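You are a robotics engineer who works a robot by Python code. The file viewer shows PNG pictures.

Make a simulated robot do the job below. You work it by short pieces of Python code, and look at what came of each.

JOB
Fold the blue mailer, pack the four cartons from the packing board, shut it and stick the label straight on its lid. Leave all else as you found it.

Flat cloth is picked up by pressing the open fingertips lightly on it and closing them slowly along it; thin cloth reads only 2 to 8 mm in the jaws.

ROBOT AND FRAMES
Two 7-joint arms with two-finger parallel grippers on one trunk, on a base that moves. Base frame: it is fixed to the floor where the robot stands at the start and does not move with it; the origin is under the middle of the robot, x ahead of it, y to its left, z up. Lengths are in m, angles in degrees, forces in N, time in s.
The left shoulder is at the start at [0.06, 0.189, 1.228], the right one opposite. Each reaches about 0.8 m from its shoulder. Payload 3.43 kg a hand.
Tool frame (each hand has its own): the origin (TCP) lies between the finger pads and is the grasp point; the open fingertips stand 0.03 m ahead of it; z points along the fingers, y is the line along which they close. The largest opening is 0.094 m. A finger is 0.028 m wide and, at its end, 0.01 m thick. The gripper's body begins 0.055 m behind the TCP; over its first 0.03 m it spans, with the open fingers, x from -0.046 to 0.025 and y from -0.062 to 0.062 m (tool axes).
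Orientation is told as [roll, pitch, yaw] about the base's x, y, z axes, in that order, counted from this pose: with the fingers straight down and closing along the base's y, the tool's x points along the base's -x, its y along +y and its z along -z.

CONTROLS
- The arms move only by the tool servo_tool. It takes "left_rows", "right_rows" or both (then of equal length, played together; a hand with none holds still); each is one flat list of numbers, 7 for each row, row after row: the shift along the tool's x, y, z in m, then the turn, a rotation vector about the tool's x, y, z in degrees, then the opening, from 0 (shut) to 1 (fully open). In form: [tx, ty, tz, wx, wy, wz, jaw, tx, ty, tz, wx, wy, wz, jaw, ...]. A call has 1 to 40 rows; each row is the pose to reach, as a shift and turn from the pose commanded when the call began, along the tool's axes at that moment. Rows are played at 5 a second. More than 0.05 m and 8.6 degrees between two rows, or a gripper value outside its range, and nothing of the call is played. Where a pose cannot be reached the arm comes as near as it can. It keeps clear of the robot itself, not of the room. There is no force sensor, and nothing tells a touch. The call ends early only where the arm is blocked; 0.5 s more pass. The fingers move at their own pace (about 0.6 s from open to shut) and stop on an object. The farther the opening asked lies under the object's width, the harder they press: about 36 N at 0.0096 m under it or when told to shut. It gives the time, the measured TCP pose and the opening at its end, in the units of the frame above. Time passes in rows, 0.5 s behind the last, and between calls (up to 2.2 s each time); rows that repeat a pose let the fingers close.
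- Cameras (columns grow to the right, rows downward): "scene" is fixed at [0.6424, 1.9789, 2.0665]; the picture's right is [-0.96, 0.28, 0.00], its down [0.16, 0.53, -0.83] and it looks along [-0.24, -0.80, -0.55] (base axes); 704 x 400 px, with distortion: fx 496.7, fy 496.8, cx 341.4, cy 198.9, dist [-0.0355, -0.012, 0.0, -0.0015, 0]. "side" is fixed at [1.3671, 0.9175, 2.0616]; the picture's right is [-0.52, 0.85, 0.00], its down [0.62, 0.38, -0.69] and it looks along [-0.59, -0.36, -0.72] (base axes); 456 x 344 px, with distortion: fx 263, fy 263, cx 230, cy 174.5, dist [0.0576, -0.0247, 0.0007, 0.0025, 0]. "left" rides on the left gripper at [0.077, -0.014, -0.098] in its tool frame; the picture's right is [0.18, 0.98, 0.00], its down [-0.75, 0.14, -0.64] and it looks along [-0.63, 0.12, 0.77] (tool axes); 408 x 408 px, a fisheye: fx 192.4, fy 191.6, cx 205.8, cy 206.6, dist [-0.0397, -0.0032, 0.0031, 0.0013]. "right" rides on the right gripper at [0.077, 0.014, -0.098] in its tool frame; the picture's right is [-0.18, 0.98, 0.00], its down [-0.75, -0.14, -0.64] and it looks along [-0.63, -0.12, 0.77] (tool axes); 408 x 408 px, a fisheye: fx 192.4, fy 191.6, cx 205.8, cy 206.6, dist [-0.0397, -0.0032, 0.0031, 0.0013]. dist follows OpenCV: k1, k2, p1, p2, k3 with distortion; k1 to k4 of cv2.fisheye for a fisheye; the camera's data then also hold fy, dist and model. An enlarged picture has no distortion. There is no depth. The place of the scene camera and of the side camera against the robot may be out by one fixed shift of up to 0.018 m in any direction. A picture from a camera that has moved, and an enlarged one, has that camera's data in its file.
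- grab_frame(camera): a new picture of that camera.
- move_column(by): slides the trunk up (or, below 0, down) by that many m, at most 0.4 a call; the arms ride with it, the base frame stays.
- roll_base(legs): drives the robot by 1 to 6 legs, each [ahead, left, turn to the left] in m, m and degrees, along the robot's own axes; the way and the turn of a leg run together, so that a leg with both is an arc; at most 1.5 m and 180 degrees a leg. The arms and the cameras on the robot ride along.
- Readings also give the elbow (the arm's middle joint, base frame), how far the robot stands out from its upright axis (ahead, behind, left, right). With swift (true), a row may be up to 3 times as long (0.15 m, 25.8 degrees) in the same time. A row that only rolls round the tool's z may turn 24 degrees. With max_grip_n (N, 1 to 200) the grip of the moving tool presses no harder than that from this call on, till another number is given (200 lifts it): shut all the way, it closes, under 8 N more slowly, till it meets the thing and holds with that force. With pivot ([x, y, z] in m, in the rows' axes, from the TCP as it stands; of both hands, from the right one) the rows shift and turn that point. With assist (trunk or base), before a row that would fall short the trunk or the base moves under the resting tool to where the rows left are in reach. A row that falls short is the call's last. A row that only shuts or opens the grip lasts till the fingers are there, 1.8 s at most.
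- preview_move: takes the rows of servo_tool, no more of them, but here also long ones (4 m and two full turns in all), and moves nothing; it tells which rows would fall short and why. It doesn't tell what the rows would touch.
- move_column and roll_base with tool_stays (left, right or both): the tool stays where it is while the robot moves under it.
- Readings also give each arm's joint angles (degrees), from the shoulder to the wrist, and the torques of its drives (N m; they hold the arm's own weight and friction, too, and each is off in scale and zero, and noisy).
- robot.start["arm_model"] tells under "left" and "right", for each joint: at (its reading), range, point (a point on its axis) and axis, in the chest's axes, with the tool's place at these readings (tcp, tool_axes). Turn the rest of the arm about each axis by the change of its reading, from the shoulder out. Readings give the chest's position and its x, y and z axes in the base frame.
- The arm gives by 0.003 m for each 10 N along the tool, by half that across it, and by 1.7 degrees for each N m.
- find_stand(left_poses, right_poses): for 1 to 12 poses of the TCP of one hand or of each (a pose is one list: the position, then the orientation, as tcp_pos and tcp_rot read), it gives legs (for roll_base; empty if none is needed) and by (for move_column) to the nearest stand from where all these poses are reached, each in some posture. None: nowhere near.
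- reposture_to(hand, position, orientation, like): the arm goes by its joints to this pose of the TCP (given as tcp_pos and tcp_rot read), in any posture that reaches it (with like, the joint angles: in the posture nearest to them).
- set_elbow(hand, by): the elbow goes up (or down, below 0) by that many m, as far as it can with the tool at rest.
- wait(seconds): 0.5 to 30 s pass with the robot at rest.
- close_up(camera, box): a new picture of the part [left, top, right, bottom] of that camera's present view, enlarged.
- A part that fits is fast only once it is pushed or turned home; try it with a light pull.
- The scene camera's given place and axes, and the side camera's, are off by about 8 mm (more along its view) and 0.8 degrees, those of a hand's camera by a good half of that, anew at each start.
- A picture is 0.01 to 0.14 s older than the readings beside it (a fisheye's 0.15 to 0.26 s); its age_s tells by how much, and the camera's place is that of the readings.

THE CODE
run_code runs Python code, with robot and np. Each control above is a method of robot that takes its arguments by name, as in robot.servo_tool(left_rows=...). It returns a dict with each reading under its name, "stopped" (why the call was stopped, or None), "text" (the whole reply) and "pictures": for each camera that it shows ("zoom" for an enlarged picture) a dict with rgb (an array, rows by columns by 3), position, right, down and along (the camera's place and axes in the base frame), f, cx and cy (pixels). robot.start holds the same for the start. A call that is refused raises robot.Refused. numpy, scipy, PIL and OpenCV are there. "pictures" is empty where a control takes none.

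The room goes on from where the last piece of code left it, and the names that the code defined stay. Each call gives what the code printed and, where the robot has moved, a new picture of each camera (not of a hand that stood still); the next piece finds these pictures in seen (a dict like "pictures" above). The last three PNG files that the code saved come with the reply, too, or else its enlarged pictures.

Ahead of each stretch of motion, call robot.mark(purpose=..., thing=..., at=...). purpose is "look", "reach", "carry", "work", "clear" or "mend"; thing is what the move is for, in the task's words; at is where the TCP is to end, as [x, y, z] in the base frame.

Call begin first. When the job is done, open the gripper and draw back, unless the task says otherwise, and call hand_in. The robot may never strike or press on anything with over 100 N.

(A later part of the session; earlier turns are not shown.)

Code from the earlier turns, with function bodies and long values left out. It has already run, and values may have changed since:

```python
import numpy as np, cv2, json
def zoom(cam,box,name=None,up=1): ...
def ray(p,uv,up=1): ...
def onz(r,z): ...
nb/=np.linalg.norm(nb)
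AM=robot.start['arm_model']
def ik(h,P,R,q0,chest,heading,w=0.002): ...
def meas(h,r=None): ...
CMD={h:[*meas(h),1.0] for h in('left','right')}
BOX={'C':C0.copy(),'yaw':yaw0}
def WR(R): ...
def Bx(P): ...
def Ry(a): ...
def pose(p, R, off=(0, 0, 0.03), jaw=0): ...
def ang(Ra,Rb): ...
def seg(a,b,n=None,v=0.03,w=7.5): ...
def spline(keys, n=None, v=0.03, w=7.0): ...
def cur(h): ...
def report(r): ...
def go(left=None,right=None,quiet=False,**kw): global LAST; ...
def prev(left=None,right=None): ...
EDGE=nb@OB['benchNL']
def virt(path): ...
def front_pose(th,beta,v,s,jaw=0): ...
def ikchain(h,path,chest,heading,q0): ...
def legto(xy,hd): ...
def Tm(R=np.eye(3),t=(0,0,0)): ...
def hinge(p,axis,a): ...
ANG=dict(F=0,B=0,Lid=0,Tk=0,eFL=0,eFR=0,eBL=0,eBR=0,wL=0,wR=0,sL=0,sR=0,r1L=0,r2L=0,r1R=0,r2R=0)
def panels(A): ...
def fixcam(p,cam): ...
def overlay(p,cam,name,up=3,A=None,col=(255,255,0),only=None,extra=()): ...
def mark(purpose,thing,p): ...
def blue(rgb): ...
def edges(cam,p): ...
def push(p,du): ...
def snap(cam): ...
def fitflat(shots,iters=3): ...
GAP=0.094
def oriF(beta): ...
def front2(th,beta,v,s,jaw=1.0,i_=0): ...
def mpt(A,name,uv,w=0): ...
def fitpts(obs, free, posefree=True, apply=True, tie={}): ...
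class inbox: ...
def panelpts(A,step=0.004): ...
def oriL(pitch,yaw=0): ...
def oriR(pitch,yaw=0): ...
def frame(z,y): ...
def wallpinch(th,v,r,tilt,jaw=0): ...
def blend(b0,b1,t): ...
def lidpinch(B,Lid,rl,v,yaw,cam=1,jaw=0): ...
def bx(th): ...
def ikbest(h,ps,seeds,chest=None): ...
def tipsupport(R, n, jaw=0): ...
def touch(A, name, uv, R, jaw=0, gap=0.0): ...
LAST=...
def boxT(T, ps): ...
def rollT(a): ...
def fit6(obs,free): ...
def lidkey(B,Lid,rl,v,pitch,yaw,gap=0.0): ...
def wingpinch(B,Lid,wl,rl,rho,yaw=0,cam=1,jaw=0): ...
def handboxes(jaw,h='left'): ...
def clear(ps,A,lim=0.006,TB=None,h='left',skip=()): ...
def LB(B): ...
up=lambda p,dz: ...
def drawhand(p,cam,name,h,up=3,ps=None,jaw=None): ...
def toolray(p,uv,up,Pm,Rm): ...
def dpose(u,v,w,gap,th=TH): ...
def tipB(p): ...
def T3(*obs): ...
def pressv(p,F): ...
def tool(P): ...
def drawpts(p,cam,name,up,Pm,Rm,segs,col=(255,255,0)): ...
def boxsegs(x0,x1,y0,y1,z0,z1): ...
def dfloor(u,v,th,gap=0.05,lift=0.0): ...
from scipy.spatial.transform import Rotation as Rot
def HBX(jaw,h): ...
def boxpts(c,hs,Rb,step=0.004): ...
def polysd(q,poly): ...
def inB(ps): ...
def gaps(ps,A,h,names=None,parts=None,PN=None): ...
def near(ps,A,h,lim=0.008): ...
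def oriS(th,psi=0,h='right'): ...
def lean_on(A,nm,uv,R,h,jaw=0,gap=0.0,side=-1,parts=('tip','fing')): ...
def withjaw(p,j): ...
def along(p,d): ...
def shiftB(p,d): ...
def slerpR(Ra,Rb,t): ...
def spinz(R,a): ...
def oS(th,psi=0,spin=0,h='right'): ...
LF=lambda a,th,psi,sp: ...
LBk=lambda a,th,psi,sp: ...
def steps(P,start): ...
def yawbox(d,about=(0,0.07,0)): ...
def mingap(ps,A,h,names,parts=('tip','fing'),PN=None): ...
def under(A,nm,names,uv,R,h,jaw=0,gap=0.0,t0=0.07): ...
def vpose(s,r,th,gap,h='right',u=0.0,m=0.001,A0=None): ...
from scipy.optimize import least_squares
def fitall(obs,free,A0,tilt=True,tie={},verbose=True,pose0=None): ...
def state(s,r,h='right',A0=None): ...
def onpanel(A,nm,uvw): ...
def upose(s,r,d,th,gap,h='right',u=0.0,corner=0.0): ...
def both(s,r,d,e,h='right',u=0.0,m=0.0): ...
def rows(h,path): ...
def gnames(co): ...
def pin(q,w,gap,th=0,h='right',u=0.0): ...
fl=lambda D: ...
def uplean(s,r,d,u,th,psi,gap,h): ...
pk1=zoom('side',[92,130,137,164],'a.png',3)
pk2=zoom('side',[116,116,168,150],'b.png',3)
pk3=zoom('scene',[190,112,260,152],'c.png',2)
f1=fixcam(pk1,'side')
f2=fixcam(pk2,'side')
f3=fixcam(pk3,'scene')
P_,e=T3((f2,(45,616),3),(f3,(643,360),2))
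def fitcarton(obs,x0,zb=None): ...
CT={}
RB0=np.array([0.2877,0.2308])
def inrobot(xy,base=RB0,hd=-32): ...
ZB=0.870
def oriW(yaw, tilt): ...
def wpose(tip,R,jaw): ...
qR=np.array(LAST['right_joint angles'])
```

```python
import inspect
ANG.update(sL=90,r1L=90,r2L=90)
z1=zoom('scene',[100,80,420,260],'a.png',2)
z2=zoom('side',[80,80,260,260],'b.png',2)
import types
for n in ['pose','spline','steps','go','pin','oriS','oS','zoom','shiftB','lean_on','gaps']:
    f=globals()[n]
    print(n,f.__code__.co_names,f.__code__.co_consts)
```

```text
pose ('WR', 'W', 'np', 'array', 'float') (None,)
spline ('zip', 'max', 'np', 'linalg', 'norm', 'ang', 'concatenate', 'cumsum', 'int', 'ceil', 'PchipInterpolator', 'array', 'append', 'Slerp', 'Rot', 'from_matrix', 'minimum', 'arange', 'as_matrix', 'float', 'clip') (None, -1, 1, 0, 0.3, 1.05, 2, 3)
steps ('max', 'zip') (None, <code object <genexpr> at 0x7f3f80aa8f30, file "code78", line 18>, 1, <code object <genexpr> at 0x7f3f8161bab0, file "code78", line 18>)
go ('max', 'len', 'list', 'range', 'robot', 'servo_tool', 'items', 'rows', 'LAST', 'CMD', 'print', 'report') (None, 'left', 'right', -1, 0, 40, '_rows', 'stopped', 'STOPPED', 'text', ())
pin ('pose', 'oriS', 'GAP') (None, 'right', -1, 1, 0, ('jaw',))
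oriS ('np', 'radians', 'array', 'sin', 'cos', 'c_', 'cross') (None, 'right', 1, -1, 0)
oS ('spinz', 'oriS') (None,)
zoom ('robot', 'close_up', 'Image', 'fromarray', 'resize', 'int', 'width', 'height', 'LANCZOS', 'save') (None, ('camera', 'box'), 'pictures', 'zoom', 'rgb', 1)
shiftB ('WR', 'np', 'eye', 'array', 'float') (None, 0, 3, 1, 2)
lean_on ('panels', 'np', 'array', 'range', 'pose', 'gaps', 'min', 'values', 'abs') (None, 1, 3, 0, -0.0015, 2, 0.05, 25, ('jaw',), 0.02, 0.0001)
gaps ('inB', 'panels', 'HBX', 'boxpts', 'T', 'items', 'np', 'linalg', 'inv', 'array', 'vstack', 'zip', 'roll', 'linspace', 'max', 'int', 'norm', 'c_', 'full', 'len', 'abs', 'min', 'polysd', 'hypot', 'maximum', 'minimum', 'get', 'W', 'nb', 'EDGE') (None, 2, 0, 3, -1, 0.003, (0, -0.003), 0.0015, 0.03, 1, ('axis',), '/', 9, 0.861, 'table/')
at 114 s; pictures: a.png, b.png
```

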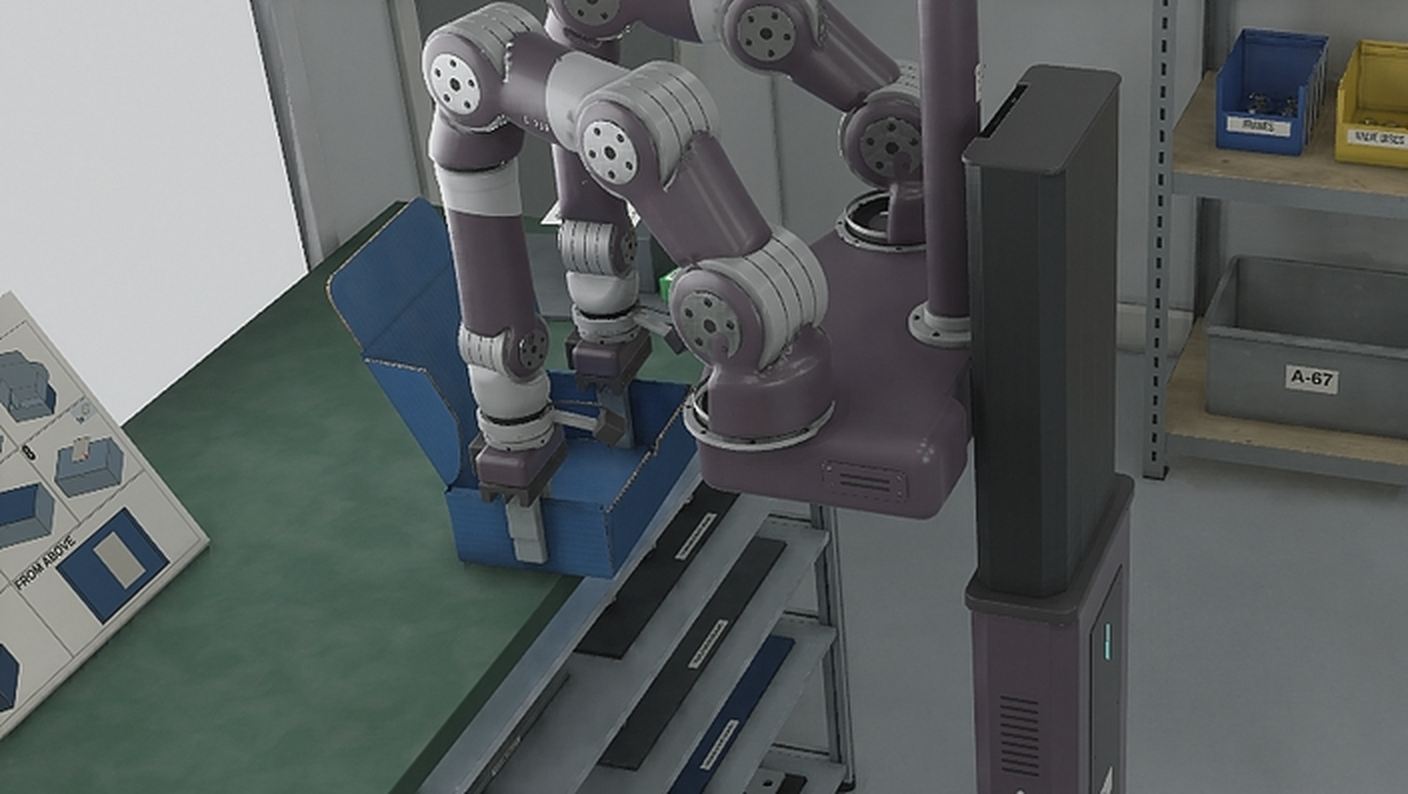

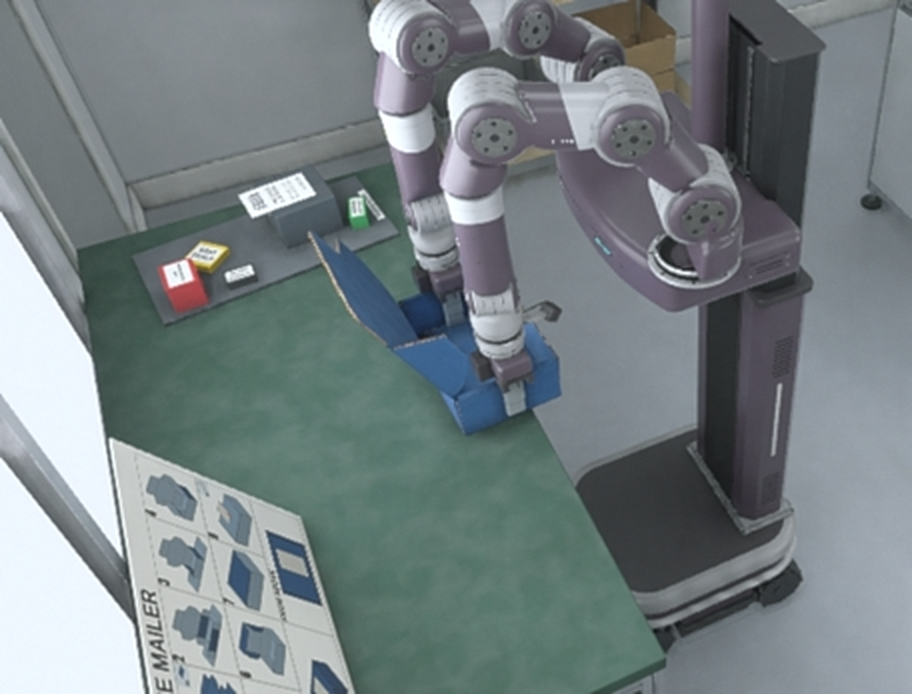

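```python
from scipy.spatial.transform import Rotation as Rot
print(HBX)
for h in ('left','right'):
    print(h,'cmd',np.round(tipB(CMD[h]),4),CMD[h][2],'meas',np.round(tipB((*meas(h),0)),4))
print(inrobot(BOX['C'][:2]))
# palm press geometry
def oriT(tl,h):  # vertical hand, camera toward robot, top leaning toward robot by tl
    return Rot.from_euler('y',-tl,degrees=True).as_matrix()@oriS(0,0,h)
for tl in (20,24,28,32,36,40):
    R=oriT(tl,'right')
    print(tl,'z',np.round(R[:,2],2),'x',np.round(R[:,0],2))
    for nm,pt in (('tipcorner',(0.014,0,0.03)),('rail',(0.024,0,-0.06)),('rib',(0.01,0,-0.055)),('cam',(0.077,0,-0.098))):
        print('   ',nm,np.round(R@(np.array(pt)-[0,0,0.03]),4))
```

```text
<function HBX at 0x7f3f80a813a0>
left cmd [-0.007  0.12   0.011] 0.0 meas [-0.0055  0.1202  0.0151]
right cmd [-0.001  -0.1183  0.0001] 0.0 meas [-0.0016 -0.1194  0.0003]
[0.3522 0.0098]
20 z [ 0.34  0.   -0.94] x [-0.94  0.   -0.34]
    tipcorner [-0.0132  0.     -0.0048]
    rail [-0.0533  0.      0.0764]
    rib [-0.0385  0.      0.0765]
    cam [-0.1161  0.      0.0939]
24 z [ 0.41  0.   -0.91] x [-0.91  0.   -0.41]
    tipcorner [-0.0128  0.     -0.0057]
    rail [-0.0585  0.      0.0725]
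    rib [-0.0437  0.      0.0736]
    cam [-0.1224  0.      0.0856]
28 z [ 0.47  0.   -0.88] x [-0.88  0.   -0.47]
    tipcorner [-0.0124  0.     -0.0066]
    rail [-0.0634  0.      0.0682]
    rib [-0.0487  0.      0.0704]
    cam [-0.1281  0.      0.0769]
32 z [ 0.53  0.   -0.85] x [-0.85  0.   -0.53]
    tipcorner [-0.0119  0.     -0.0074]
    rail [-0.068   0.      0.0636]
    rib [-0.0535  0.      0.0668]
    cam [-0.1331  0.      0.0677]
36 z [ 0.59  0.   -0.81] x [-0.81  0.   -0.59]
    tipcorner [-0.0113  0.     -0.0082]
    rail [-0.0723  0.      0.0587]
    rib [-0.0581  0.      0.0629]
    cam [-0.1375  0.      0.0583]
40 z [ 0.64  0.   -0.77] x [-0.77  0.   -0.64]
    tipcorner [-0.0107  0.     -0.009 ]
    rail [-0.0762  0.      0.0535]
    rib [-0.0623  0.      0.0587]
    cam [-0.1413  0.      0.0486]
at 114 s; pictures: none, as the robot has not moved
```

```python
a=zoom('left',[0,0,408,408],'a.png',2)
b=zoom('right',[0,0,408,408],'b.png',2)
```

```text
at 114 s; pictures: a.png, b.png
```

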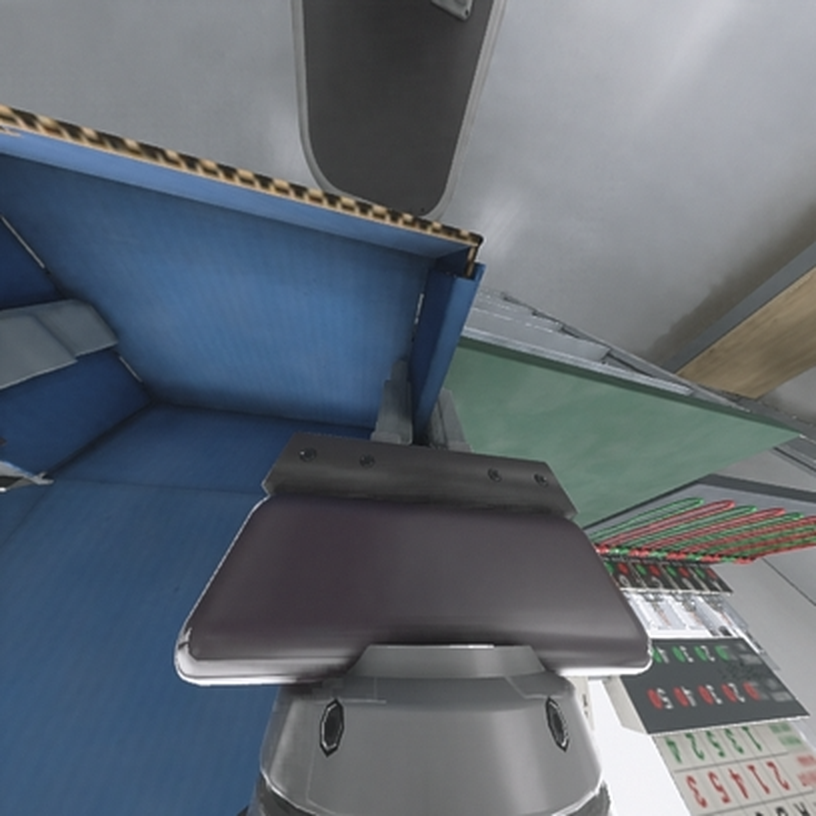

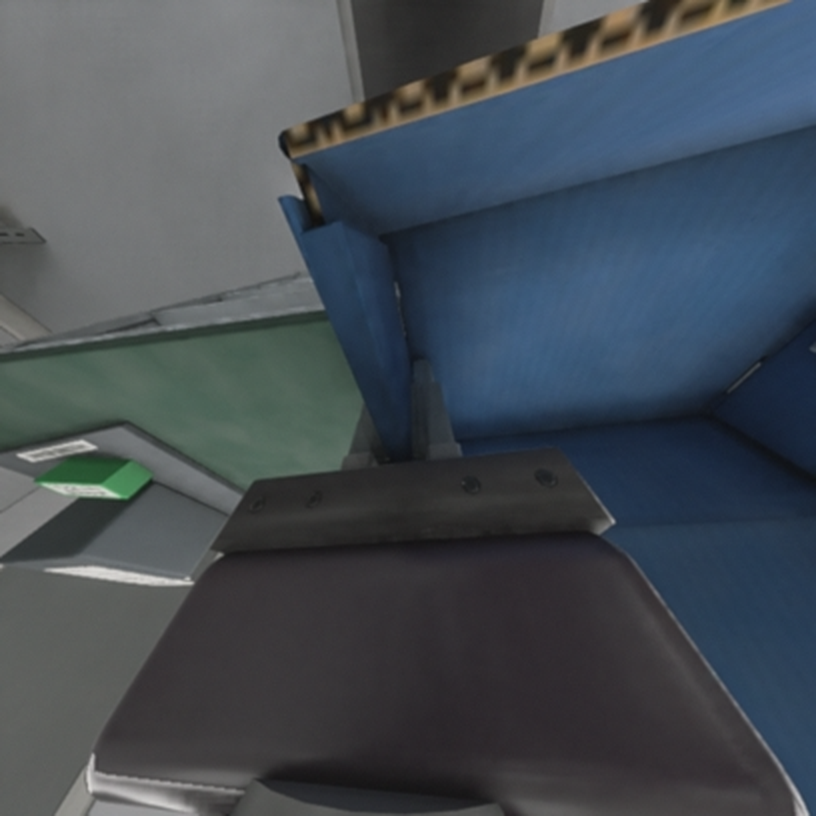

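```python
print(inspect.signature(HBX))
try:
    print(HBX('right',0.016))
except Exception as e:
    print(e); print(HBX(0.016))
PN=panels(ANG)
for k,(poly,T) in PN.items():
    Q=(T@np.c_[np.array(poly),np.zeros(len(poly)),np.ones(len(poly))].T).T[:,:3]
    print(k,np.round(Q.min(0),4),np.round(Q.max(0),4))
```

```text
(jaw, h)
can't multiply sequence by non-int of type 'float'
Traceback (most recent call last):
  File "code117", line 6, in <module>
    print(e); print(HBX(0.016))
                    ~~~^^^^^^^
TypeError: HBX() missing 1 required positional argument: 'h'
at 114 s; pictures: none, as the robot has not moved
```

```python
for k in HBX(0.016/GAP,'right'): print(k, HBX(0.016/GAP,'right')[k] if isinstance(HBX(0.016/GAP,'right'),dict) else '')
PN=panels(ANG)
for k,(poly,T) in PN.items():
    Q=(T@np.c_[np.array(poly),np.zeros(len(poly)),np.ones(len(poly))].T).T[:,:3]
    print(k,np.round(Q.min(0),4),np.round(Q.max(0),4))
```

```text
('tip', array([0.    , 0.0125, 0.0165]), array([0.0135, 0.0045, 0.0135]), array([[1., 0., 0.],
       [0., 1., 0.],
       [0., 0., 1.]])) 
('fing', array([ 0.    ,  0.0155, -0.0285]), array([0.014 , 0.008 , 0.0315]), array([[1., 0., 0.],
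       [0., 1., 0.],
       [0., 0., 1.]])) 
('tip', array([ 0.    , -0.0125,  0.0165]), array([0.0135, 0.0045, 0.0135]), array([[1., 0., 0.],
       [0., 1., 0.],
       [0., 0., 1.]])) 
('fing', array([ 0.    , -0.0155, -0.0285]), array([0.014 , 0.008 , 0.0315]), array([[1., 0., 0.],
       [0., 1., 0.],
       [0., 0., 1.]])) 
('body', array([ 0.   ,  0.   , -0.082]), array([0.025, 0.05 , 0.023]), array([[1., 0., 0.],
       [0., 1., 0.],
       [0., 0., 1.]])) 
('gbox', array([-0.0355,  0.    , -0.0825]), array([0.0105, 0.022 , 0.0225]), array([[1., 0., 0.],
       [0., 1., 0.],
       [0., 0., 1.]])) 
('wrist', array([ 0.    ,  0.    , -0.1775]), array([0.04  , 0.04  , 0.0725]), array([[1., 0., 0.],
       [0., 1., 0.],
       [0., 0., 1.]])) 
('cam', array([ 0.0858,  0.0157, -0.1088]), array([0.016, 0.016, 0.016]), array([[-0.18, -0.75, -0.63],
       [ 0.98, -0.14, -0.12],
       [ 0.  , -0.64,  0.77]])) 
Traceback (most recent call last):
  File "code118", line 5, in <module>
    Q=(T@np.c_[np.array(poly),np.zeros(len(poly)),np.ones(len(poly))].T).T[:,:3]
       ~^~~~~~~~~~~~~~~~~~~~~~~~~~~~~~~~~~~~~~~~~~~~~~~~~~~~~~~~~~~~~~~
ValueError: matmul: Input operand 1 has a mismatch in its core dimension 0, with gufunc signature (n?,k),(k,m?)->(n?,m?) (size 5 is different from 4)
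at 114 s; pictures: none, as the robot has not moved
```

```python
def pq(A,k):
    poly,T=panels(A)[k]; poly=np.array(poly)
    return (T@np.c_[poly,np.ones(len(poly))].T).T[:,:3]
for k in PN:
    Q=pq(ANG,k)
    print(k,np.round(Q.min(0),4),np.round(Q.max(0),4))
for k in ('Lid','wL','wR','Tk'):
    print(k,np.round(np.array(PN[k][0]),4).tolist())
```

```text
base [-0.0785 -0.1225  0.    ] [0.0785 0.1225 0.    ]
F [-0.0783 -0.12   -0.003 ] [-0.0017  0.12    0.0091]
B [ 0.0009 -0.12   -0.003 ] [0.0782 0.12   0.0107]
Lid [-0.116  -0.112   0.0435] [-0.0168  0.112   0.16  ]
Tk [-0.1627 -0.107   0.163 ] [-0.1166  0.107   0.2197]
eFL [-0.0805  0.043  -0.0749] [-0.0742  0.1165  0.0043]
eBL [ 0.0736  0.0426 -0.0748] [0.0806 0.1165 0.0049]
wL [-0.0183 -0.0926  0.0056] [0.0367 0.0345 0.0912]
sL [-0.08    0.0445 -0.003 ] [ 0.08    0.1225 -0.003 ]
rL [-0.076   0.2005 -0.    ] [ 0.076  0.207 -0.   ]
iL [-0.076  0.114  0.166] [0.076 0.194 0.166]
slotL1 [0.026  0.1135 0.    ] [0.058  0.1185 0.    ]
slotL-1 [-0.058   0.1135  0.    ] [-0.026   0.1185  0.    ]
eFR [-0.0805 -0.1165 -0.0749] [-0.0742 -0.043   0.0043]
eBR [ 0.0736 -0.1165 -0.0748] [ 0.0806 -0.0426  0.0049]
wR [-0.1121 -0.181   0.045 ] [-0.0181 -0.112   0.1554]
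sR [-0.08   -0.1225 -0.003 ] [ 0.08   -0.0445 -0.003 ]
rR [-0.076 -0.207 -0.   ] [ 0.076  -0.2005 -0.    ]
iR [-0.076 -0.194  0.166] [ 0.076 -0.114  0.166]
slotR1 [ 0.026  -0.1185  0.    ] [ 0.058  -0.1135  0.    ]
slotR-1 [-0.058  -0.1185  0.    ] [-0.026  -0.1135  0.    ]
Lid [[0.084, -0.112, 0.0773], [0.1482, -0.112, 0.2162], [0.1482, 0.112, 0.2162], [0.084, 0.112, 0.0773]]
wL [[0.0858, 0.1106, 0.0787], [0.0731, 0.115, 0.0879], [0.062, 0.1202, 0.1073], [0.0555, 0.1252, 0.1346], [0.0533, 0.1296, 0.1664], [0.0763, 0.1296, 0.2164], [0.1466, 0.1106, 0.2103]]
wR [[0.0848, -0.112, 0.0791], [0.0861, -0.128, 0.0819], [0.0915, -0.147, 0.0937], [0.1008, -0.165, 0.1136], [0.1125, -0.181, 0.1391], [0.1356, -0.181, 0.189], [0.1456, -0.112, 0.2108]]
Tk [[0.1482, -0.107, 0.2162], [0.1709, -0.107, 0.2641], [0.177, -0.101, 0.2767], [0.1795, -0.087, 0.2822], [0.1795, 0.087, 0.2822], [0.177, 0.101, 0.2767], [0.1709, 0.107, 0.2641], [0.1482, 0.107, 0.2162]]
at 114 s; pictures: none, as the robot has not moved
```

```python
for k in PN:
    Q=np.array(PN[k][0]); print(k,np.round(Q.min(0),4),np.round(Q.max(0),4))
for tl in (22,25,28):
  for h,sg in (('right',-1),('left',1)):
    R=oriT(tl,h); w0=0.0135*np.sin(np.radians(tl))+0.0005
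    p=pose((0.02,sg*0.1215,w0),R,jaw=0.016/GAP)
    print(tl,h,round(w0,4),{k:round(v,4) for k,v in gaps(p,ANG,h).items() if v<0.02})
```

```text
base [-0.0785 -0.1225  0.    ] [0.0785 0.1225 0.    ]
F [-0.0831 -0.12   -0.0014] [-0.077   0.12    0.0759]
B [ 0.077  -0.12   -0.0014] [0.0838 0.12   0.0768]
Lid [ 0.084  -0.112   0.0773] [0.1482 0.112  0.2162]
Tk [ 0.1482 -0.107   0.2162] [0.1795 0.107  0.2822]
eFL [-0.0844  0.1185  0.002 ] [-0.005   0.1185  0.0755]
eBL [0.0051 0.1185 0.002 ] [0.0851 0.1185 0.0759]
wL [0.0533 0.1106 0.0787] [0.1466 0.1296 0.2164]
sL [-0.08    0.121  -0.0015] [0.08   0.121  0.0765]
rL [-0.076  0.116  0.075] [0.076  0.1225 0.075 ]
iL [-0.076   0.1175 -0.0035] [0.076  0.1175 0.0765]
slotL1 [0.026  0.1135 0.    ] [0.058  0.1185 0.    ]
slotL-1 [-0.058   0.1135  0.    ] [-0.026   0.1185  0.    ]
eFR [-0.0844 -0.1185  0.002 ] [-0.005  -0.1185  0.0755]
eBR [ 0.0051 -0.1185  0.002 ] [ 0.0851 -0.1185  0.0759]
wR [ 0.0848 -0.181   0.0791] [ 0.1456 -0.112   0.2108]
sR [-0.08   -0.121  -0.0015] [ 0.08   -0.121   0.0765]
rR [-0.076  -0.1225  0.075 ] [ 0.076 -0.116  0.075]
iR [-0.076  -0.1175 -0.0035] [ 0.076  -0.1175  0.0765]
slotR1 [ 0.026  -0.1185  0.    ] [ 0.058  -0.1135  0.    ]
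slotR-1 [-0.058  -0.1185  0.    ] [-0.026  -0.1135  0.    ]
22 right 0.0056 {'base/tip': np.float64(0.0005), 'F/cam': np.float64(0.0171), 'eFR/tip': np.float64(0.0063), 'eFR/fing': np.float64(0.0045), 'eFR/body': np.float64(0.0032), 'eBR/tip': np.float64(0.005), 'eBR/fing': np.float64(0.0045), 'sR/tip': np.float64(0.0055), 'sR/fing': np.float64(0.005), 'sR/body': np.float64(0.0022), 'rR/fing': np.float64(0.002), 'rR/body': np.float64(0.0007), 'iR/tip': np.float64(0.001), 'iR/fing': np.float64(0.0005), 'iR/body': np.float64(0.0022), 'slotR1/tip': np.float64(0.0074), 'table/tip': np.float64(0.0033)}
22 left 0.0056 {'base/tip': np.float64(0.0005), 'F/cam': np.float64(0.0171), 'eFL/tip': np.float64(0.0063), 'eFL/fing': np.float64(0.0045), 'eFL/body': np.float64(0.0032), 'eBL/tip': np.float64(0.005), 'eBL/fing': np.float64(0.0045), 'sL/tip': np.float64(0.0055), 'sL/fing': np.float64(0.005), 'sL/body': np.float64(0.0022), 'rL/fing': np.float64(0.002), 'rL/body': np.float64(0.0007), 'iL/tip': np.float64(0.001), 'iL/fing': np.float64(0.0005), 'iL/body': np.float64(0.0022), 'slotL1/tip': np.float64(0.0074), 'table/tip': np.float64(0.0033)}
25 right 0.0062 {'base/tip': np.float64(0.0005), 'F/cam': np.float64(0.0182), 'eFR/tip': np.float64(0.0057), 'eFR/fing': np.float64(0.0045), 'eFR/body': np.float64(0.0009), 'eBR/tip': np.float64(0.005), 'eBR/fing': np.float64(0.0045), 'sR/tip': np.float64(0.0055), 'sR/fing': np.float64(0.005), 'sR/body': np.float64(-0.0002), 'rR/fing': np.float64(0.002), 'rR/body': np.float64(-0.0013), 'iR/tip': np.float64(0.001), 'iR/fing': np.float64(0.0005), 'iR/body': np.float64(-0.0002), 'slotR1/tip': np.float64(0.0082), 'table/tip': np.float64(0.0033)}
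25 left 0.0062 {'base/tip': np.float64(0.0005), 'F/cam': np.float64(0.0182), 'eFL/tip': np.float64(0.0057), 'eFL/fing': np.float64(0.0045), 'eFL/body': np.float64(0.0009), 'eBL/tip': np.float64(0.005), 'eBL/fing': np.float64(0.0045), 'sL/tip': np.float64(0.0055), 'sL/fing': np.float64(0.005), 'sL/body': np.float64(-0.0002), 'rL/fing': np.float64(0.002), 'rL/body': np.float64(-0.0013), 'iL/tip': np.float64(0.001), 'iL/fing': np.float64(0.0005), 'iL/body': np.float64(-0.0002), 'slotL1/tip': np.float64(0.0082), 'table/tip': np.float64(0.0033)}
28 right 0.0068 {'base/tip': np.float64(0.0005), 'F/cam': np.float64(0.0196), 'eFR/tip': np.float64(0.0053), 'eFR/fing': np.float64(0.0045), 'eFR/body': np.float64(-0.001), 'eBR/tip': np.float64(0.005), 'eBR/fing': np.float64(0.0045), 'sR/tip': np.float64(0.0055), 'sR/fing': np.float64(0.005), 'sR/body': np.float64(-0.002), 'rR/fing': np.float64(0.002), 'rR/body': np.float64(-0.0029), 'iR/tip': np.float64(0.001), 'iR/fing': np.float64(0.0005), 'iR/body': np.float64(-0.0016), 'slotR1/tip': np.float64(0.0089), 'table/tip': np.float64(0.0033)}
28 left 0.0068 {'base/tip': np.float64(0.0005), 'F/cam': np.float64(0.0196), 'eFL/tip': np.float64(0.0053), 'eFL/fing': np.float64(0.0045), 'eFL/body': np.float64(-0.001), 'eBL/tip': np.float64(0.005), 'eBL/fing': np.float64(0.0045), 'sL/tip': np.float64(0.0055), 'sL/fing': np.float64(0.005), 'sL/body': np.float64(-0.002), 'rL/fing': np.float64(0.002), 'rL/body': np.float64(-0.0029), 'iL/tip': np.float64(0.001), 'iL/fing': np.float64(0.0005), 'iL/body': np.float64(-0.0016), 'slotL1/tip': np.float64(0.0089), 'table/tip': np.float64(0.0033)}
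at 114 s; pictures: none, as the robot has not moved
```

```python
z1=zoom('scene',[150,180,450,400],'a.png',2)
z2=zoom('side',[150,110,310,270],'b.png',2)
```

```text
at 114 s; pictures: a.png, b.png
```

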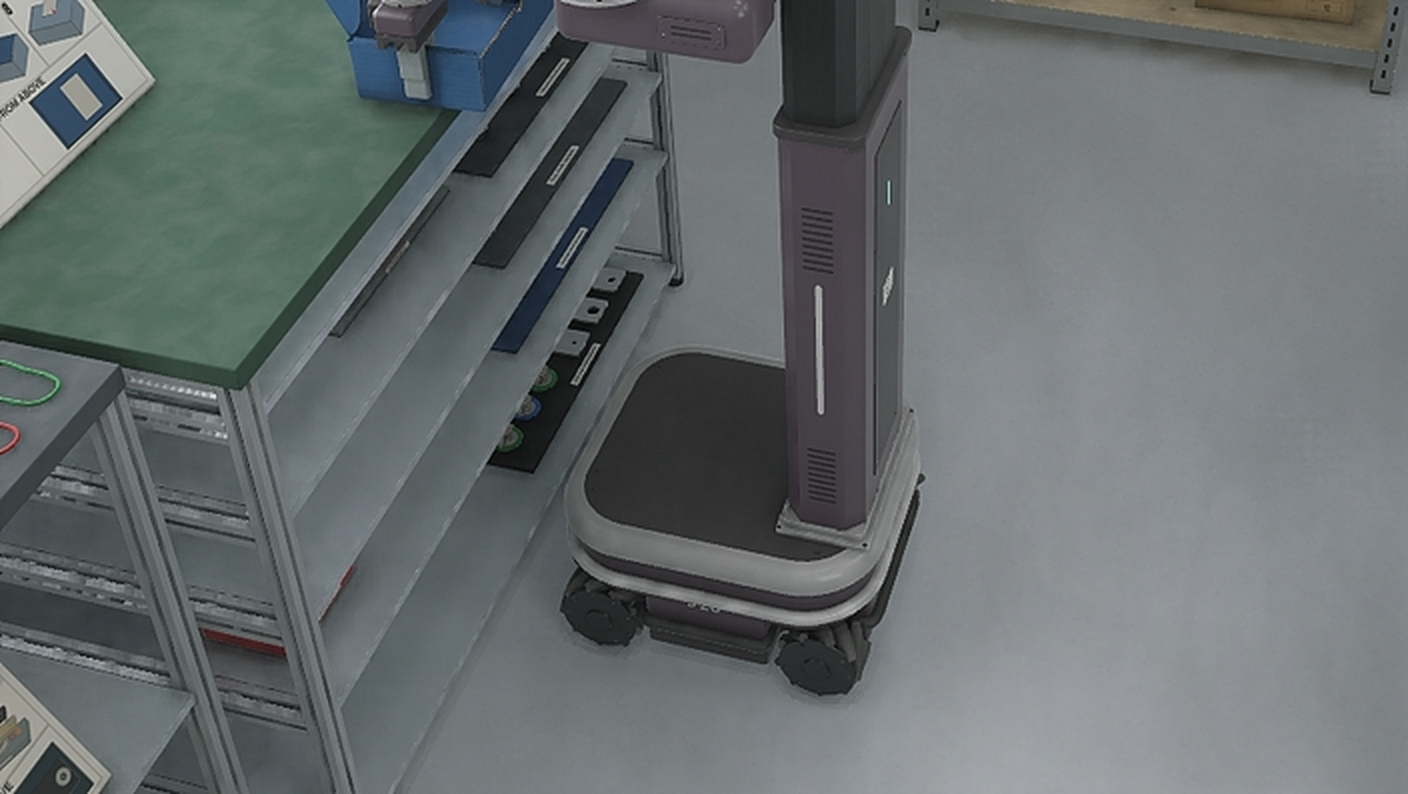

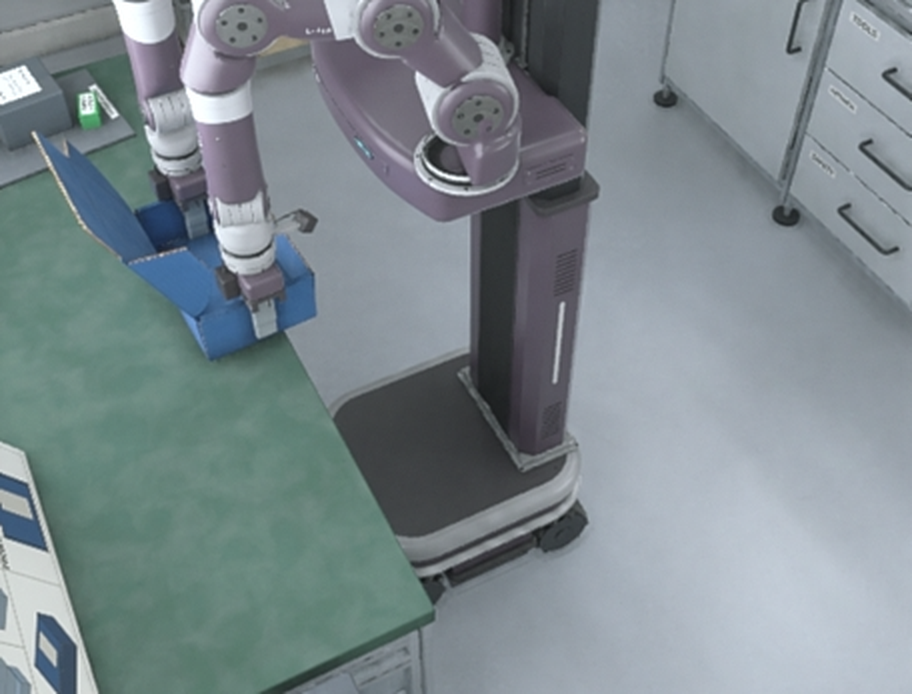

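```python
C0=BOX['C'].copy(); yaw0=BOX['yaw']
hd=np.radians(-32); fw=np.array([np.cos(hd),np.sin(hd),0]); lf=np.array([-np.sin(hd),np.cos(hd),0])
def rigid(p,s,up):
    Rz=Rot.from_euler('z',(-31.6-yaw0)*s,degrees=True).as_matrix()
    return (C0+Rz@(p[0]-C0)+fw*0.062*s+np.array([0,0,up]),Rz@p[1],p[2])
base={h:(meas(h)[0],CMD[h][1],0.0) for h in ('left','right')}
HB={h:(Bx(base[h][0]),WR(np.eye(3)).T@base[h][1]) for h in base}
S=[(0.03,0.003),(0.2,0.005),(0.5,0.005),(0.8,0.005),(0.96,0.005),(1,0.005)]
L=[rigid(base['left'],*s) for s in S]; R_=[rigid(base['right'],*s) for s in S]
print(prev(L,R_))
robot.mark(purpose='carry',thing='blue mailer',at=[float(x) for x in R_[-1][0]+fw*0.012-lf*0.12])
r=go(L,R_)
if not LAST['stopped']:
    LAST=robot.roll_base(legs=[[0.012,-0.12,0]])
    print(LAST['text'])
```

```text
every row is in reach
left tip(B) [0.0624 0.1162 0.0201] err mm [-0.3 -0.3  0. ] deg 0.7 gap 0.0127 q [-10.1, 39.7, 30.0, 98.7, -1.1, 11.7, 12.0] tq [-0.29, -13.84, -7.11, -1.51, 0.36, -0.61, -0.25]
right tip(B) [ 0.0543 -0.1232  0.0063] err mm [ 0.6 -0.1  1. ] deg 0.3 gap 0.0132 q [-12.8, 65.2, -13.0, 120.7, -6.5, 6.9, 18.2] tq [-1.27, -13.99, -6.31, -0.84, -0.39, 0.42, -0.01]
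t 117.4 stopped None chest [0.2909, 0.2316, 1.2334] [0.2876, 0.2308, -32.0]
time: 119.1
left_tcp_pos: [0.652, 0.0197, 0.9144]
left_tcp_rot: [0.3, 0.0, -31.1]
left_finger_gap: 0.0127
left_joint angles: [-10.1, 39.7, 30.0, 98.7, -1.4, 11.6, 12.1]
left_joint torques: [0.35, -13.35, -7.48, -2.05, 0.29, -0.57, 0.19]
left_elbow: [0.5829, 0.0831, 1.3783]
right_tcp_pos: [0.5302, -0.1861, 0.8989]
right_tcp_rot: [-0.6, -0.4, -30.9]
right_finger_gap: 0.0132
right_joint angles: [-12.8, 65.1, -12.9, 120.6, -6.1, 6.8, 18.0]
right_joint torques: [-0.96, -13.7, -5.64, -0.23, -0.08, 0.4, -0.52]
right_elbow: [0.465, -0.1569, 1.3722]
trunk travel left (down, up): [-0.805, 0.185]
robot x, y, heading: [0.2371, 0.1261, -31.9]
stands out: [0.46, 0.262, 0.263, 0.269]
chest position: [0.2385, 0.1259, 1.2332]
chest axes: [[0.8495, -0.5276, -0.0024], [0.5276, 0.8495, 0.0012], [0.0014, -0.0023, 1.0]]
at 119 s; pictures: scene, right, left, side
```

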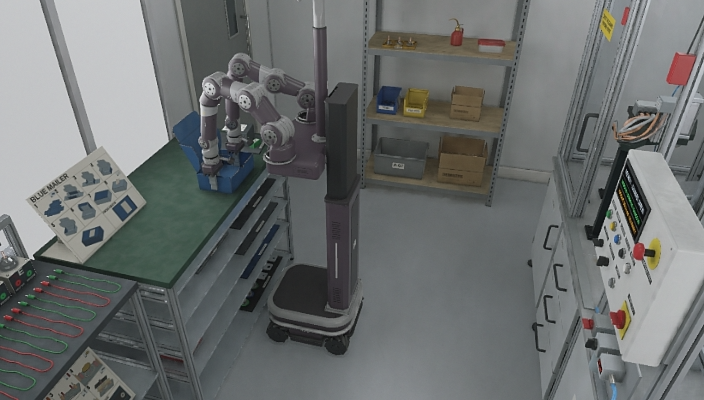

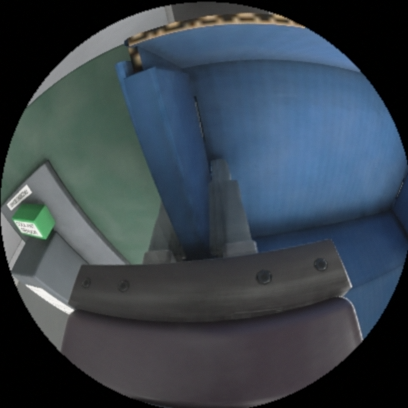

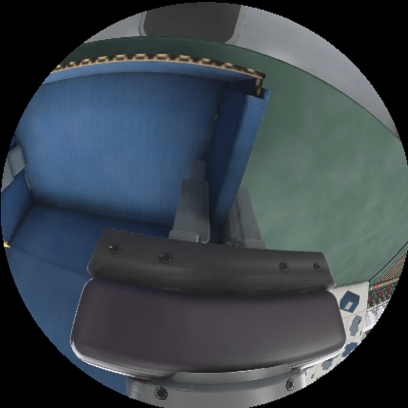

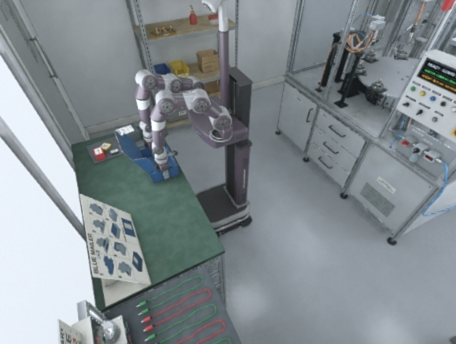

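```python
for h in ('left','right'):
    CMD[h]=(*meas(h),0.0)
pl,pr=meas('left')[0],meas('right')[0]
d=(pl-pr)[:2]; dB=(HB['left'][0]-HB['right'][0])[:2]
yw=np.degrees(np.arctan2(d[1],d[0])-np.arctan2(dB[1],dB[0]))
BOX['yaw']=yw
Rz=Rot.from_euler('z',yw,degrees=True).as_matrix()
c=((pl-Rz@HB['left'][0])+(pr-Rz@HB['right'][0]))/2
print(yw,c,np.linalg.norm(d),np.linalg.norm(dB))
BOX['C']=np.array([c[0],c[1],0.8638])
CH=np.array(LAST['chest position']); HD=-31.9; RB=np.array([0.2371,0.1261])
print('inside edge',BOX['C']@nb-EDGE-0.005,'rel',inrobot(BOX['C'][:2],RB,HD))
for h in ('left','right'): print(h,np.round(tipB(CMD[h]),4), np.round(Rot.from_matrix(oriS(0,0,h).T@WR(np.eye(3)).T@CMD[h][1]).as_rotvec(degrees=True),2))
a=zoom('left',[120,60,300,260],'a.png',1)
b=zoom('right',[100,30,300,260],'b.png',1)
```

```text
-31.598557234874917 [ 0.594  -0.0855  0.869 ] 0.23914196620417755 0.23924334891486537
inside edge 0.1121224328462917 rel [0.4148 0.0089]
Traceback (most recent call last):
  File "code123", line 14, in <module>
    for h in ('left','right'): print(h,np.round(tipB(CMD[h]),4), np.round(Rot.from_matrix(oriS(0,0,h).T@WR(np.eye(3)).T@CMD[h][1]).as_rotvec(degrees=True),2))
                                                ~~~~^^^^^^^^
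  File "code65", line 6, in tipB
    def tipB(p): return np.round(Bx(p[0]+p[1]@np.array([0,0,.03])),4)
                                 ~~^^^^^^^^^^^^^^^^^^^^^^^^^^^^^^^
  File "code10", line 12, in Bx
    def Bx(P): return Rz(BOX['yaw']).T@(np.array(P)-BOX['C'])
                      ~~^^^^^^^^^^^^
TypeError: 'numpy.ndarray' object is not callable
at 119 s; pictures: none, as the robot has not moved
```

```python
def Rz(a): return Rot.from_euler('z',a,degrees=True).as_matrix()
import types,builtins
def gl(code):
    import dis
    s=set()
    for i in dis.get_instructions(code):
        if i.opname=='LOAD_GLOBAL': s.add(i.argval)
    for k in code.co_consts:
        if isinstance(k,types.CodeType): s|=gl(k)
    return s
USED={}
for n,f in list(globals().items()):
    if isinstance(f,types.FunctionType) and f.__code__.co_filename.startswith('code'):
        for g in gl(f.__code__):
            if not hasattr(builtins,g): USED.setdefault(g,[]).append(n)
print({g:(type(globals().get(g)).__name__,v[:4]) for g,v in USED.items() if not isinstance(globals().get(g),types.FunctionType)})
print(sorted(g for g in USED if isinstance(globals().get(g),types.FunctionType)))
for h in ('left','right'): print(h,np.round(tipB(CMD[h]),4), np.round(Rot.from_matrix(oriS(0,0,h).T@WR(np.eye(3)).T@CMD[h][1]).as_rotvec(degrees=True),2))
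a=zoom('left',[120,60,300,260],'a.png',1)
b=zoom('right',[100,30,300,260],'b.png',1)
```

```text
{'Image': ('module', ['save', 'zoom', 'overlay', 'drawhand']), 'robot': ('Robot', ['zoom', 'go', 'prev', 'mark']), 'np': ('module', ['Rcam', 'ray', 'proj', 'tri']), 'cv2': ('module', ['ray', 'ortho', 'addgrid', 'overlay']), 'Rot': ('type', ['corr', 'Rz', 'fk', 'rpy2R']), 'EP': ('ndarray', ['res', 'edges', 'fitflat']), 'ALL': ('list', ['res']), 'HC': ('dict', ['res', 'fixcam']), 'E': ('list', ['res']), 'RB': ('ndarray', ['toB']), 'C0': ('ndarray', ['toB', 'rigid']), 'AM': ('dict', ['fk', 'ik']), 'R0': ('ndarray', ['rpy2R', 'R2rpy', 'ori', 'oriF']), 'LAST': ('dict', ['meas', 'legto']), 'CMD': ('dict', ['sync', 'cur', 'report', 'go']), 'BOX': ('dict', ['W', 'WR', 'Bx', 'report']), 'Slerp': ('type', ['seg', 'spline']), 'PchipInterpolator': ('type', ['spline']), 'stand': ('ndarray', ['virt']), 'HB': ('dict', ['virt']), 'HW': ('float', ['front_pose', 'front2']), 'HU': ('float', ['front_pose', 'panels', 'front2', 'wallpinch']), 'HZ': ('float', ['panels']), 'CORR': ('dict', ['fixcam']), 'ANG': ('dict', ['overlay', 'fitpts', 'lidpinch', 'fit6']), 'EN': ('ndarray', ['edges']), 'GAP': ('float', ['front2', 'handboxes', 'tipsupport', 'dpose']), 'EDGE': ('float64', ['clear', 'f', 'gaps']), 'nb': ('ndarray', ['clear', 'f', 'gaps']), 'B0': ('dict', ['bx']), 'TGT': ('dict', ['bx']), 'HD': ('float', ['ikbest']), 'CH': ('ndarray', ['ikbest']), 'NOOK': ('tuple', ['dpose']), 'Pm': ('ndarray', ['tool']), 'Rm': ('ndarray', ['tool']), 'AE': ('dict', ['LF', 'LBk']), 'uvF': ('tuple', ['LF']), 'uvB': ('tuple', ['LBk']), 'dis': ('module', ['gnames']), 'types': ('module', ['gnames', 'gl']), 'ZB': ('float', ['fitcarton']), 'fw': ('ndarray', ['rigid']), 'yaw0': ('float64', ['rigid'])}
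['Bx', 'HBX', 'Rcam', 'Rx', 'Ry', 'Rz', 'Tm', 'W', 'WR', 'ang', 'blend', 'blue', 'boxpts', 'corr', 'cur', 'dpose', 'edges', 'fixcam', 'fk', 'frame', 'gaps', 'gl', 'gnames', 'handboxes', 'hinge', 'ik', 'inB', 'lean_on', 'least_squares', 'map_coordinates', 'meas', 'mingap', 'oS', 'onpanel', 'ori', 'oriF', 'oriL', 'oriS', 'panelpts', 'panels', 'polysd', 'pose', 'proj', 'ray', 'report', 'rows', 'rpy2R', 'spinz', 'state', 'tipsupport', 'touch', 'tri']
left [-0.0057  0.1202  0.0206] [-0.3  0.  -0.5]
right [-0.0014 -0.1194  0.0051] [ 0.6 -0.4 -0.7]
at 119 s; pictures: a.png, b.png
```

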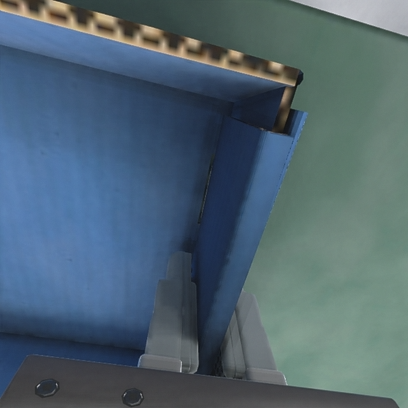

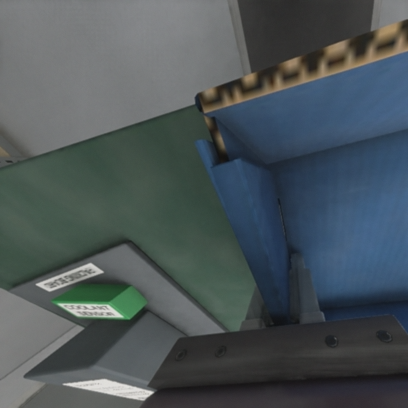

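```python
def pT(h,u,w,tl,gap,v=None):
    sg=1 if h=='left' else -1
    v=0.1197 if v is None else v
    return pose((u,sg*v,w),oriT(tl,h),jaw=gap/GAP)
Ls=[withjaw(shiftB(CMD['left'],(0,0,-0.0053)),0),withjaw(shiftB(CMD['left'],(0,0,-0.0053)),0.020/GAP)]
Rs=[withjaw(shiftB(CMD['right'],(0,0,-0.0048)),0),withjaw(shiftB(CMD['right'],(0,0,-0.0048)),0.020/GAP)]
mark('carry','blue mailer',Rs[0])
r=go(Ls,Rs)
a=zoom('left',[150,80,270,220],'a.png',2)
b=zoom('right',[130,50,270,220],'b.png',2)
```

```text
left tip(B) [-0.0068  0.1214  0.0144] err mm [-1.   1.5 -0.9] deg 0.5 gap 0.0198 q [-9.8, 40.7, 30.1, 97.9, 0.2, 11.3, 10.0] tq [0.25, -12.31, -6.61, -0.97, -0.05, 0.16, -0.19]
right tip(B) [-0.0032 -0.1161  0.0019] err mm [-1.6  3.4  1.6] deg 0.4 gap 0.02 q [-12.9, 65.7, -12.7, 120.1, -5.4, 6.7, 17.6] tq [-0.04, -14.16, -6.74, -0.87, -0.09, 0.08, 0.04]
t 120.7 stopped None chest [0.2406, 0.1256, 1.2333] [0.2371, 0.1262, -31.9]
at 121 s; pictures: scene, right, left, side, a.png, b.png
```

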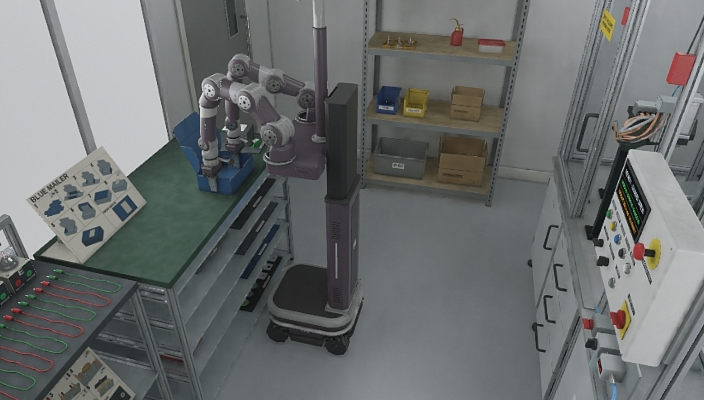

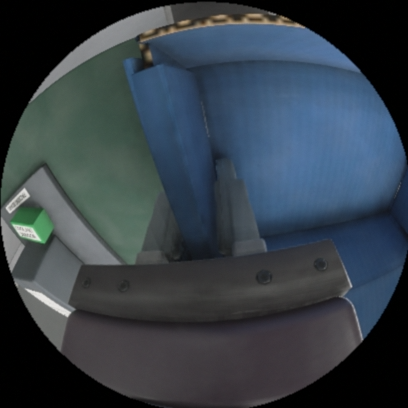

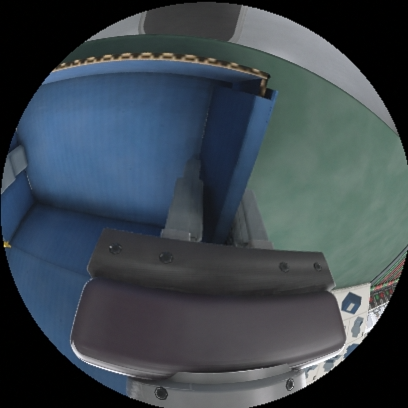

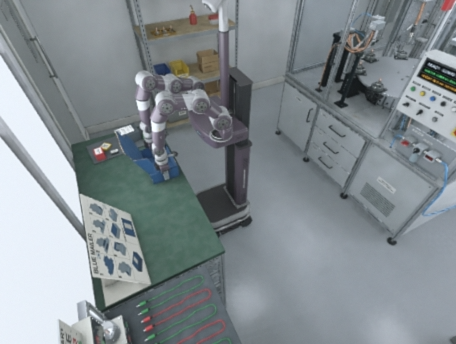

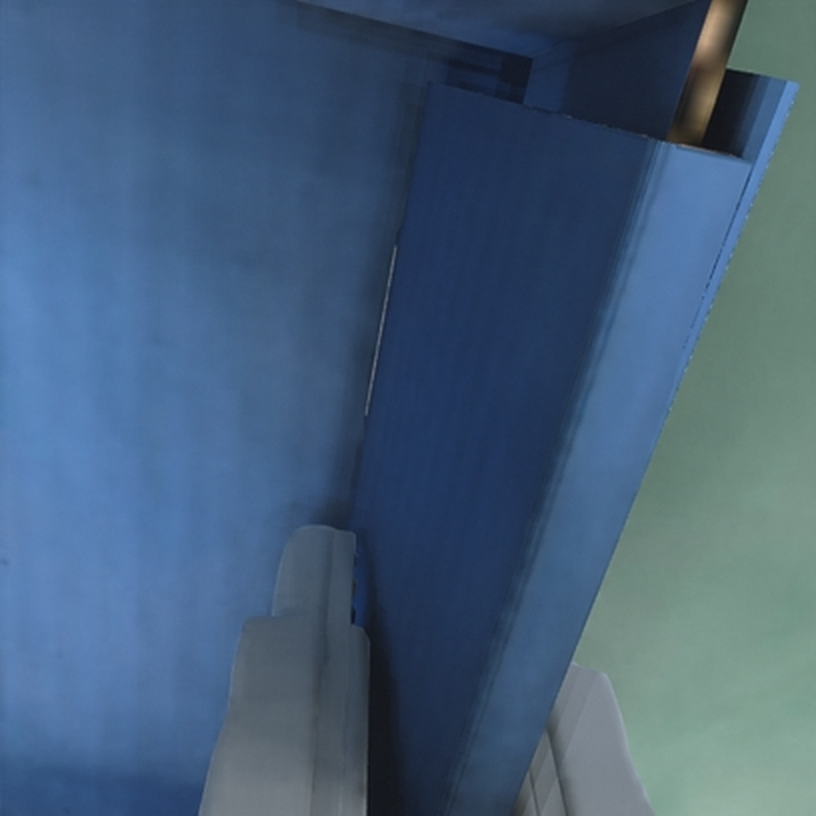

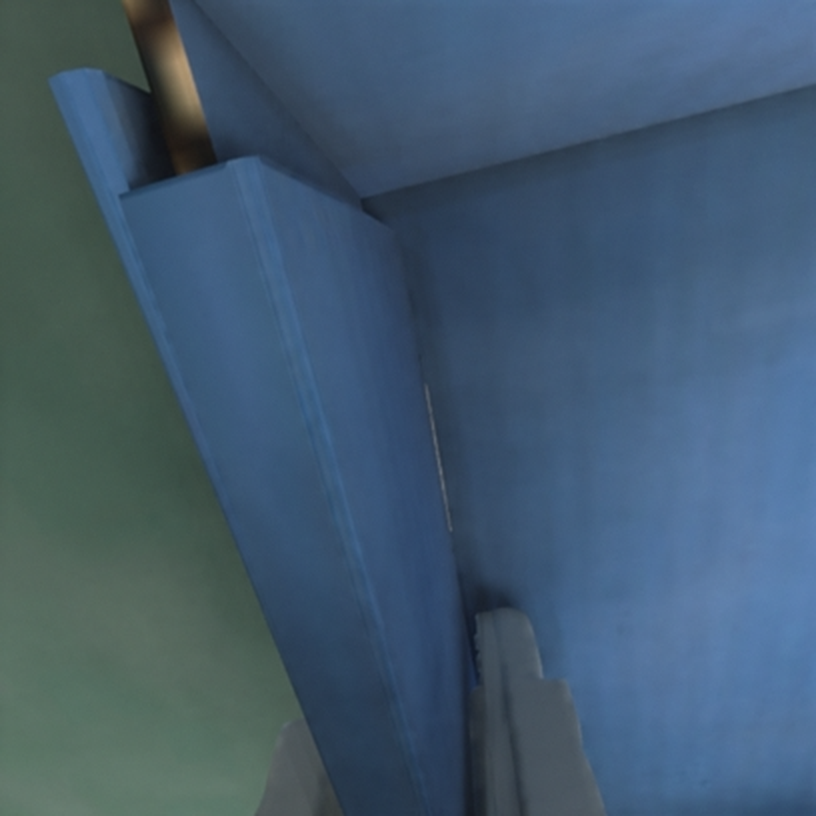

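```python
for h in ('left','right'): CMD[h]=(*meas(h),0.020/GAP)
k=[CMD['left'],pT('left',-0.002,0.0155,29,0.020,0.1214)]
Ls=spline(k,n=5)
Ls+= [withjaw(Ls[-1],0)]
print(len(Ls),prev(Ls)); print([np.round(tipB(p),4).tolist() for p in Ls])
mark('work','blue mailer: left inner wall',Ls[-1])
r=go(Ls,max_grip_n=9)
a=zoom('left',[100,60,300,260],'a.png',2)
b=zoom('right',[260,60,408,260],'b.png',2)
c=zoom('scene',[160,100,280,205],'c.png',2)
```

```text
6 left hand would fall short: row 4 (row 4: joint 3 at its end (1 is at the shoulder); short by 0.002 m and 5.0 degrees; another posture of the arm reaches the last pose; with assist the robot looks for a place from which the rows are in reach)
[[-0.0057, 0.1214, 0.014], [-0.0046, 0.1214, 0.0139], [-0.0037, 0.1214, 0.0142], [-0.0028, 0.1214, 0.0147], [-0.002, 0.1214, 0.0155], [-0.002, 0.1214, 0.0155]]
left tip(B) [-0.0042  0.1219  0.015 ] err mm [2.8 0.4 1.7] deg 10.4 gap 0.02 q [-12.7, -1.1, 95.6, 64.7, -59.0, 5.1, 71.5] tq [0.68, -6.68, -6.99, -1.38, 0.03, 0.06, -0.3]
right tip(B) [-0.0032 -0.1162  0.0017] err mm [-0.  -0.1 -0.2] deg 0.0 gap 0.02 q [-12.9, 65.5, -12.7, 120.1, -5.1, 7.0, 17.3] tq [-0.04, -14.17, -6.55, -0.9, -0.06, 0.02, 0.03]
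t 122.5 stopped None chest [0.2389, 0.1266, 1.2311] [0.2371, 0.1262, -31.9]
at 123 s; pictures: scene, left, side, a.png, b.png, c.png
```

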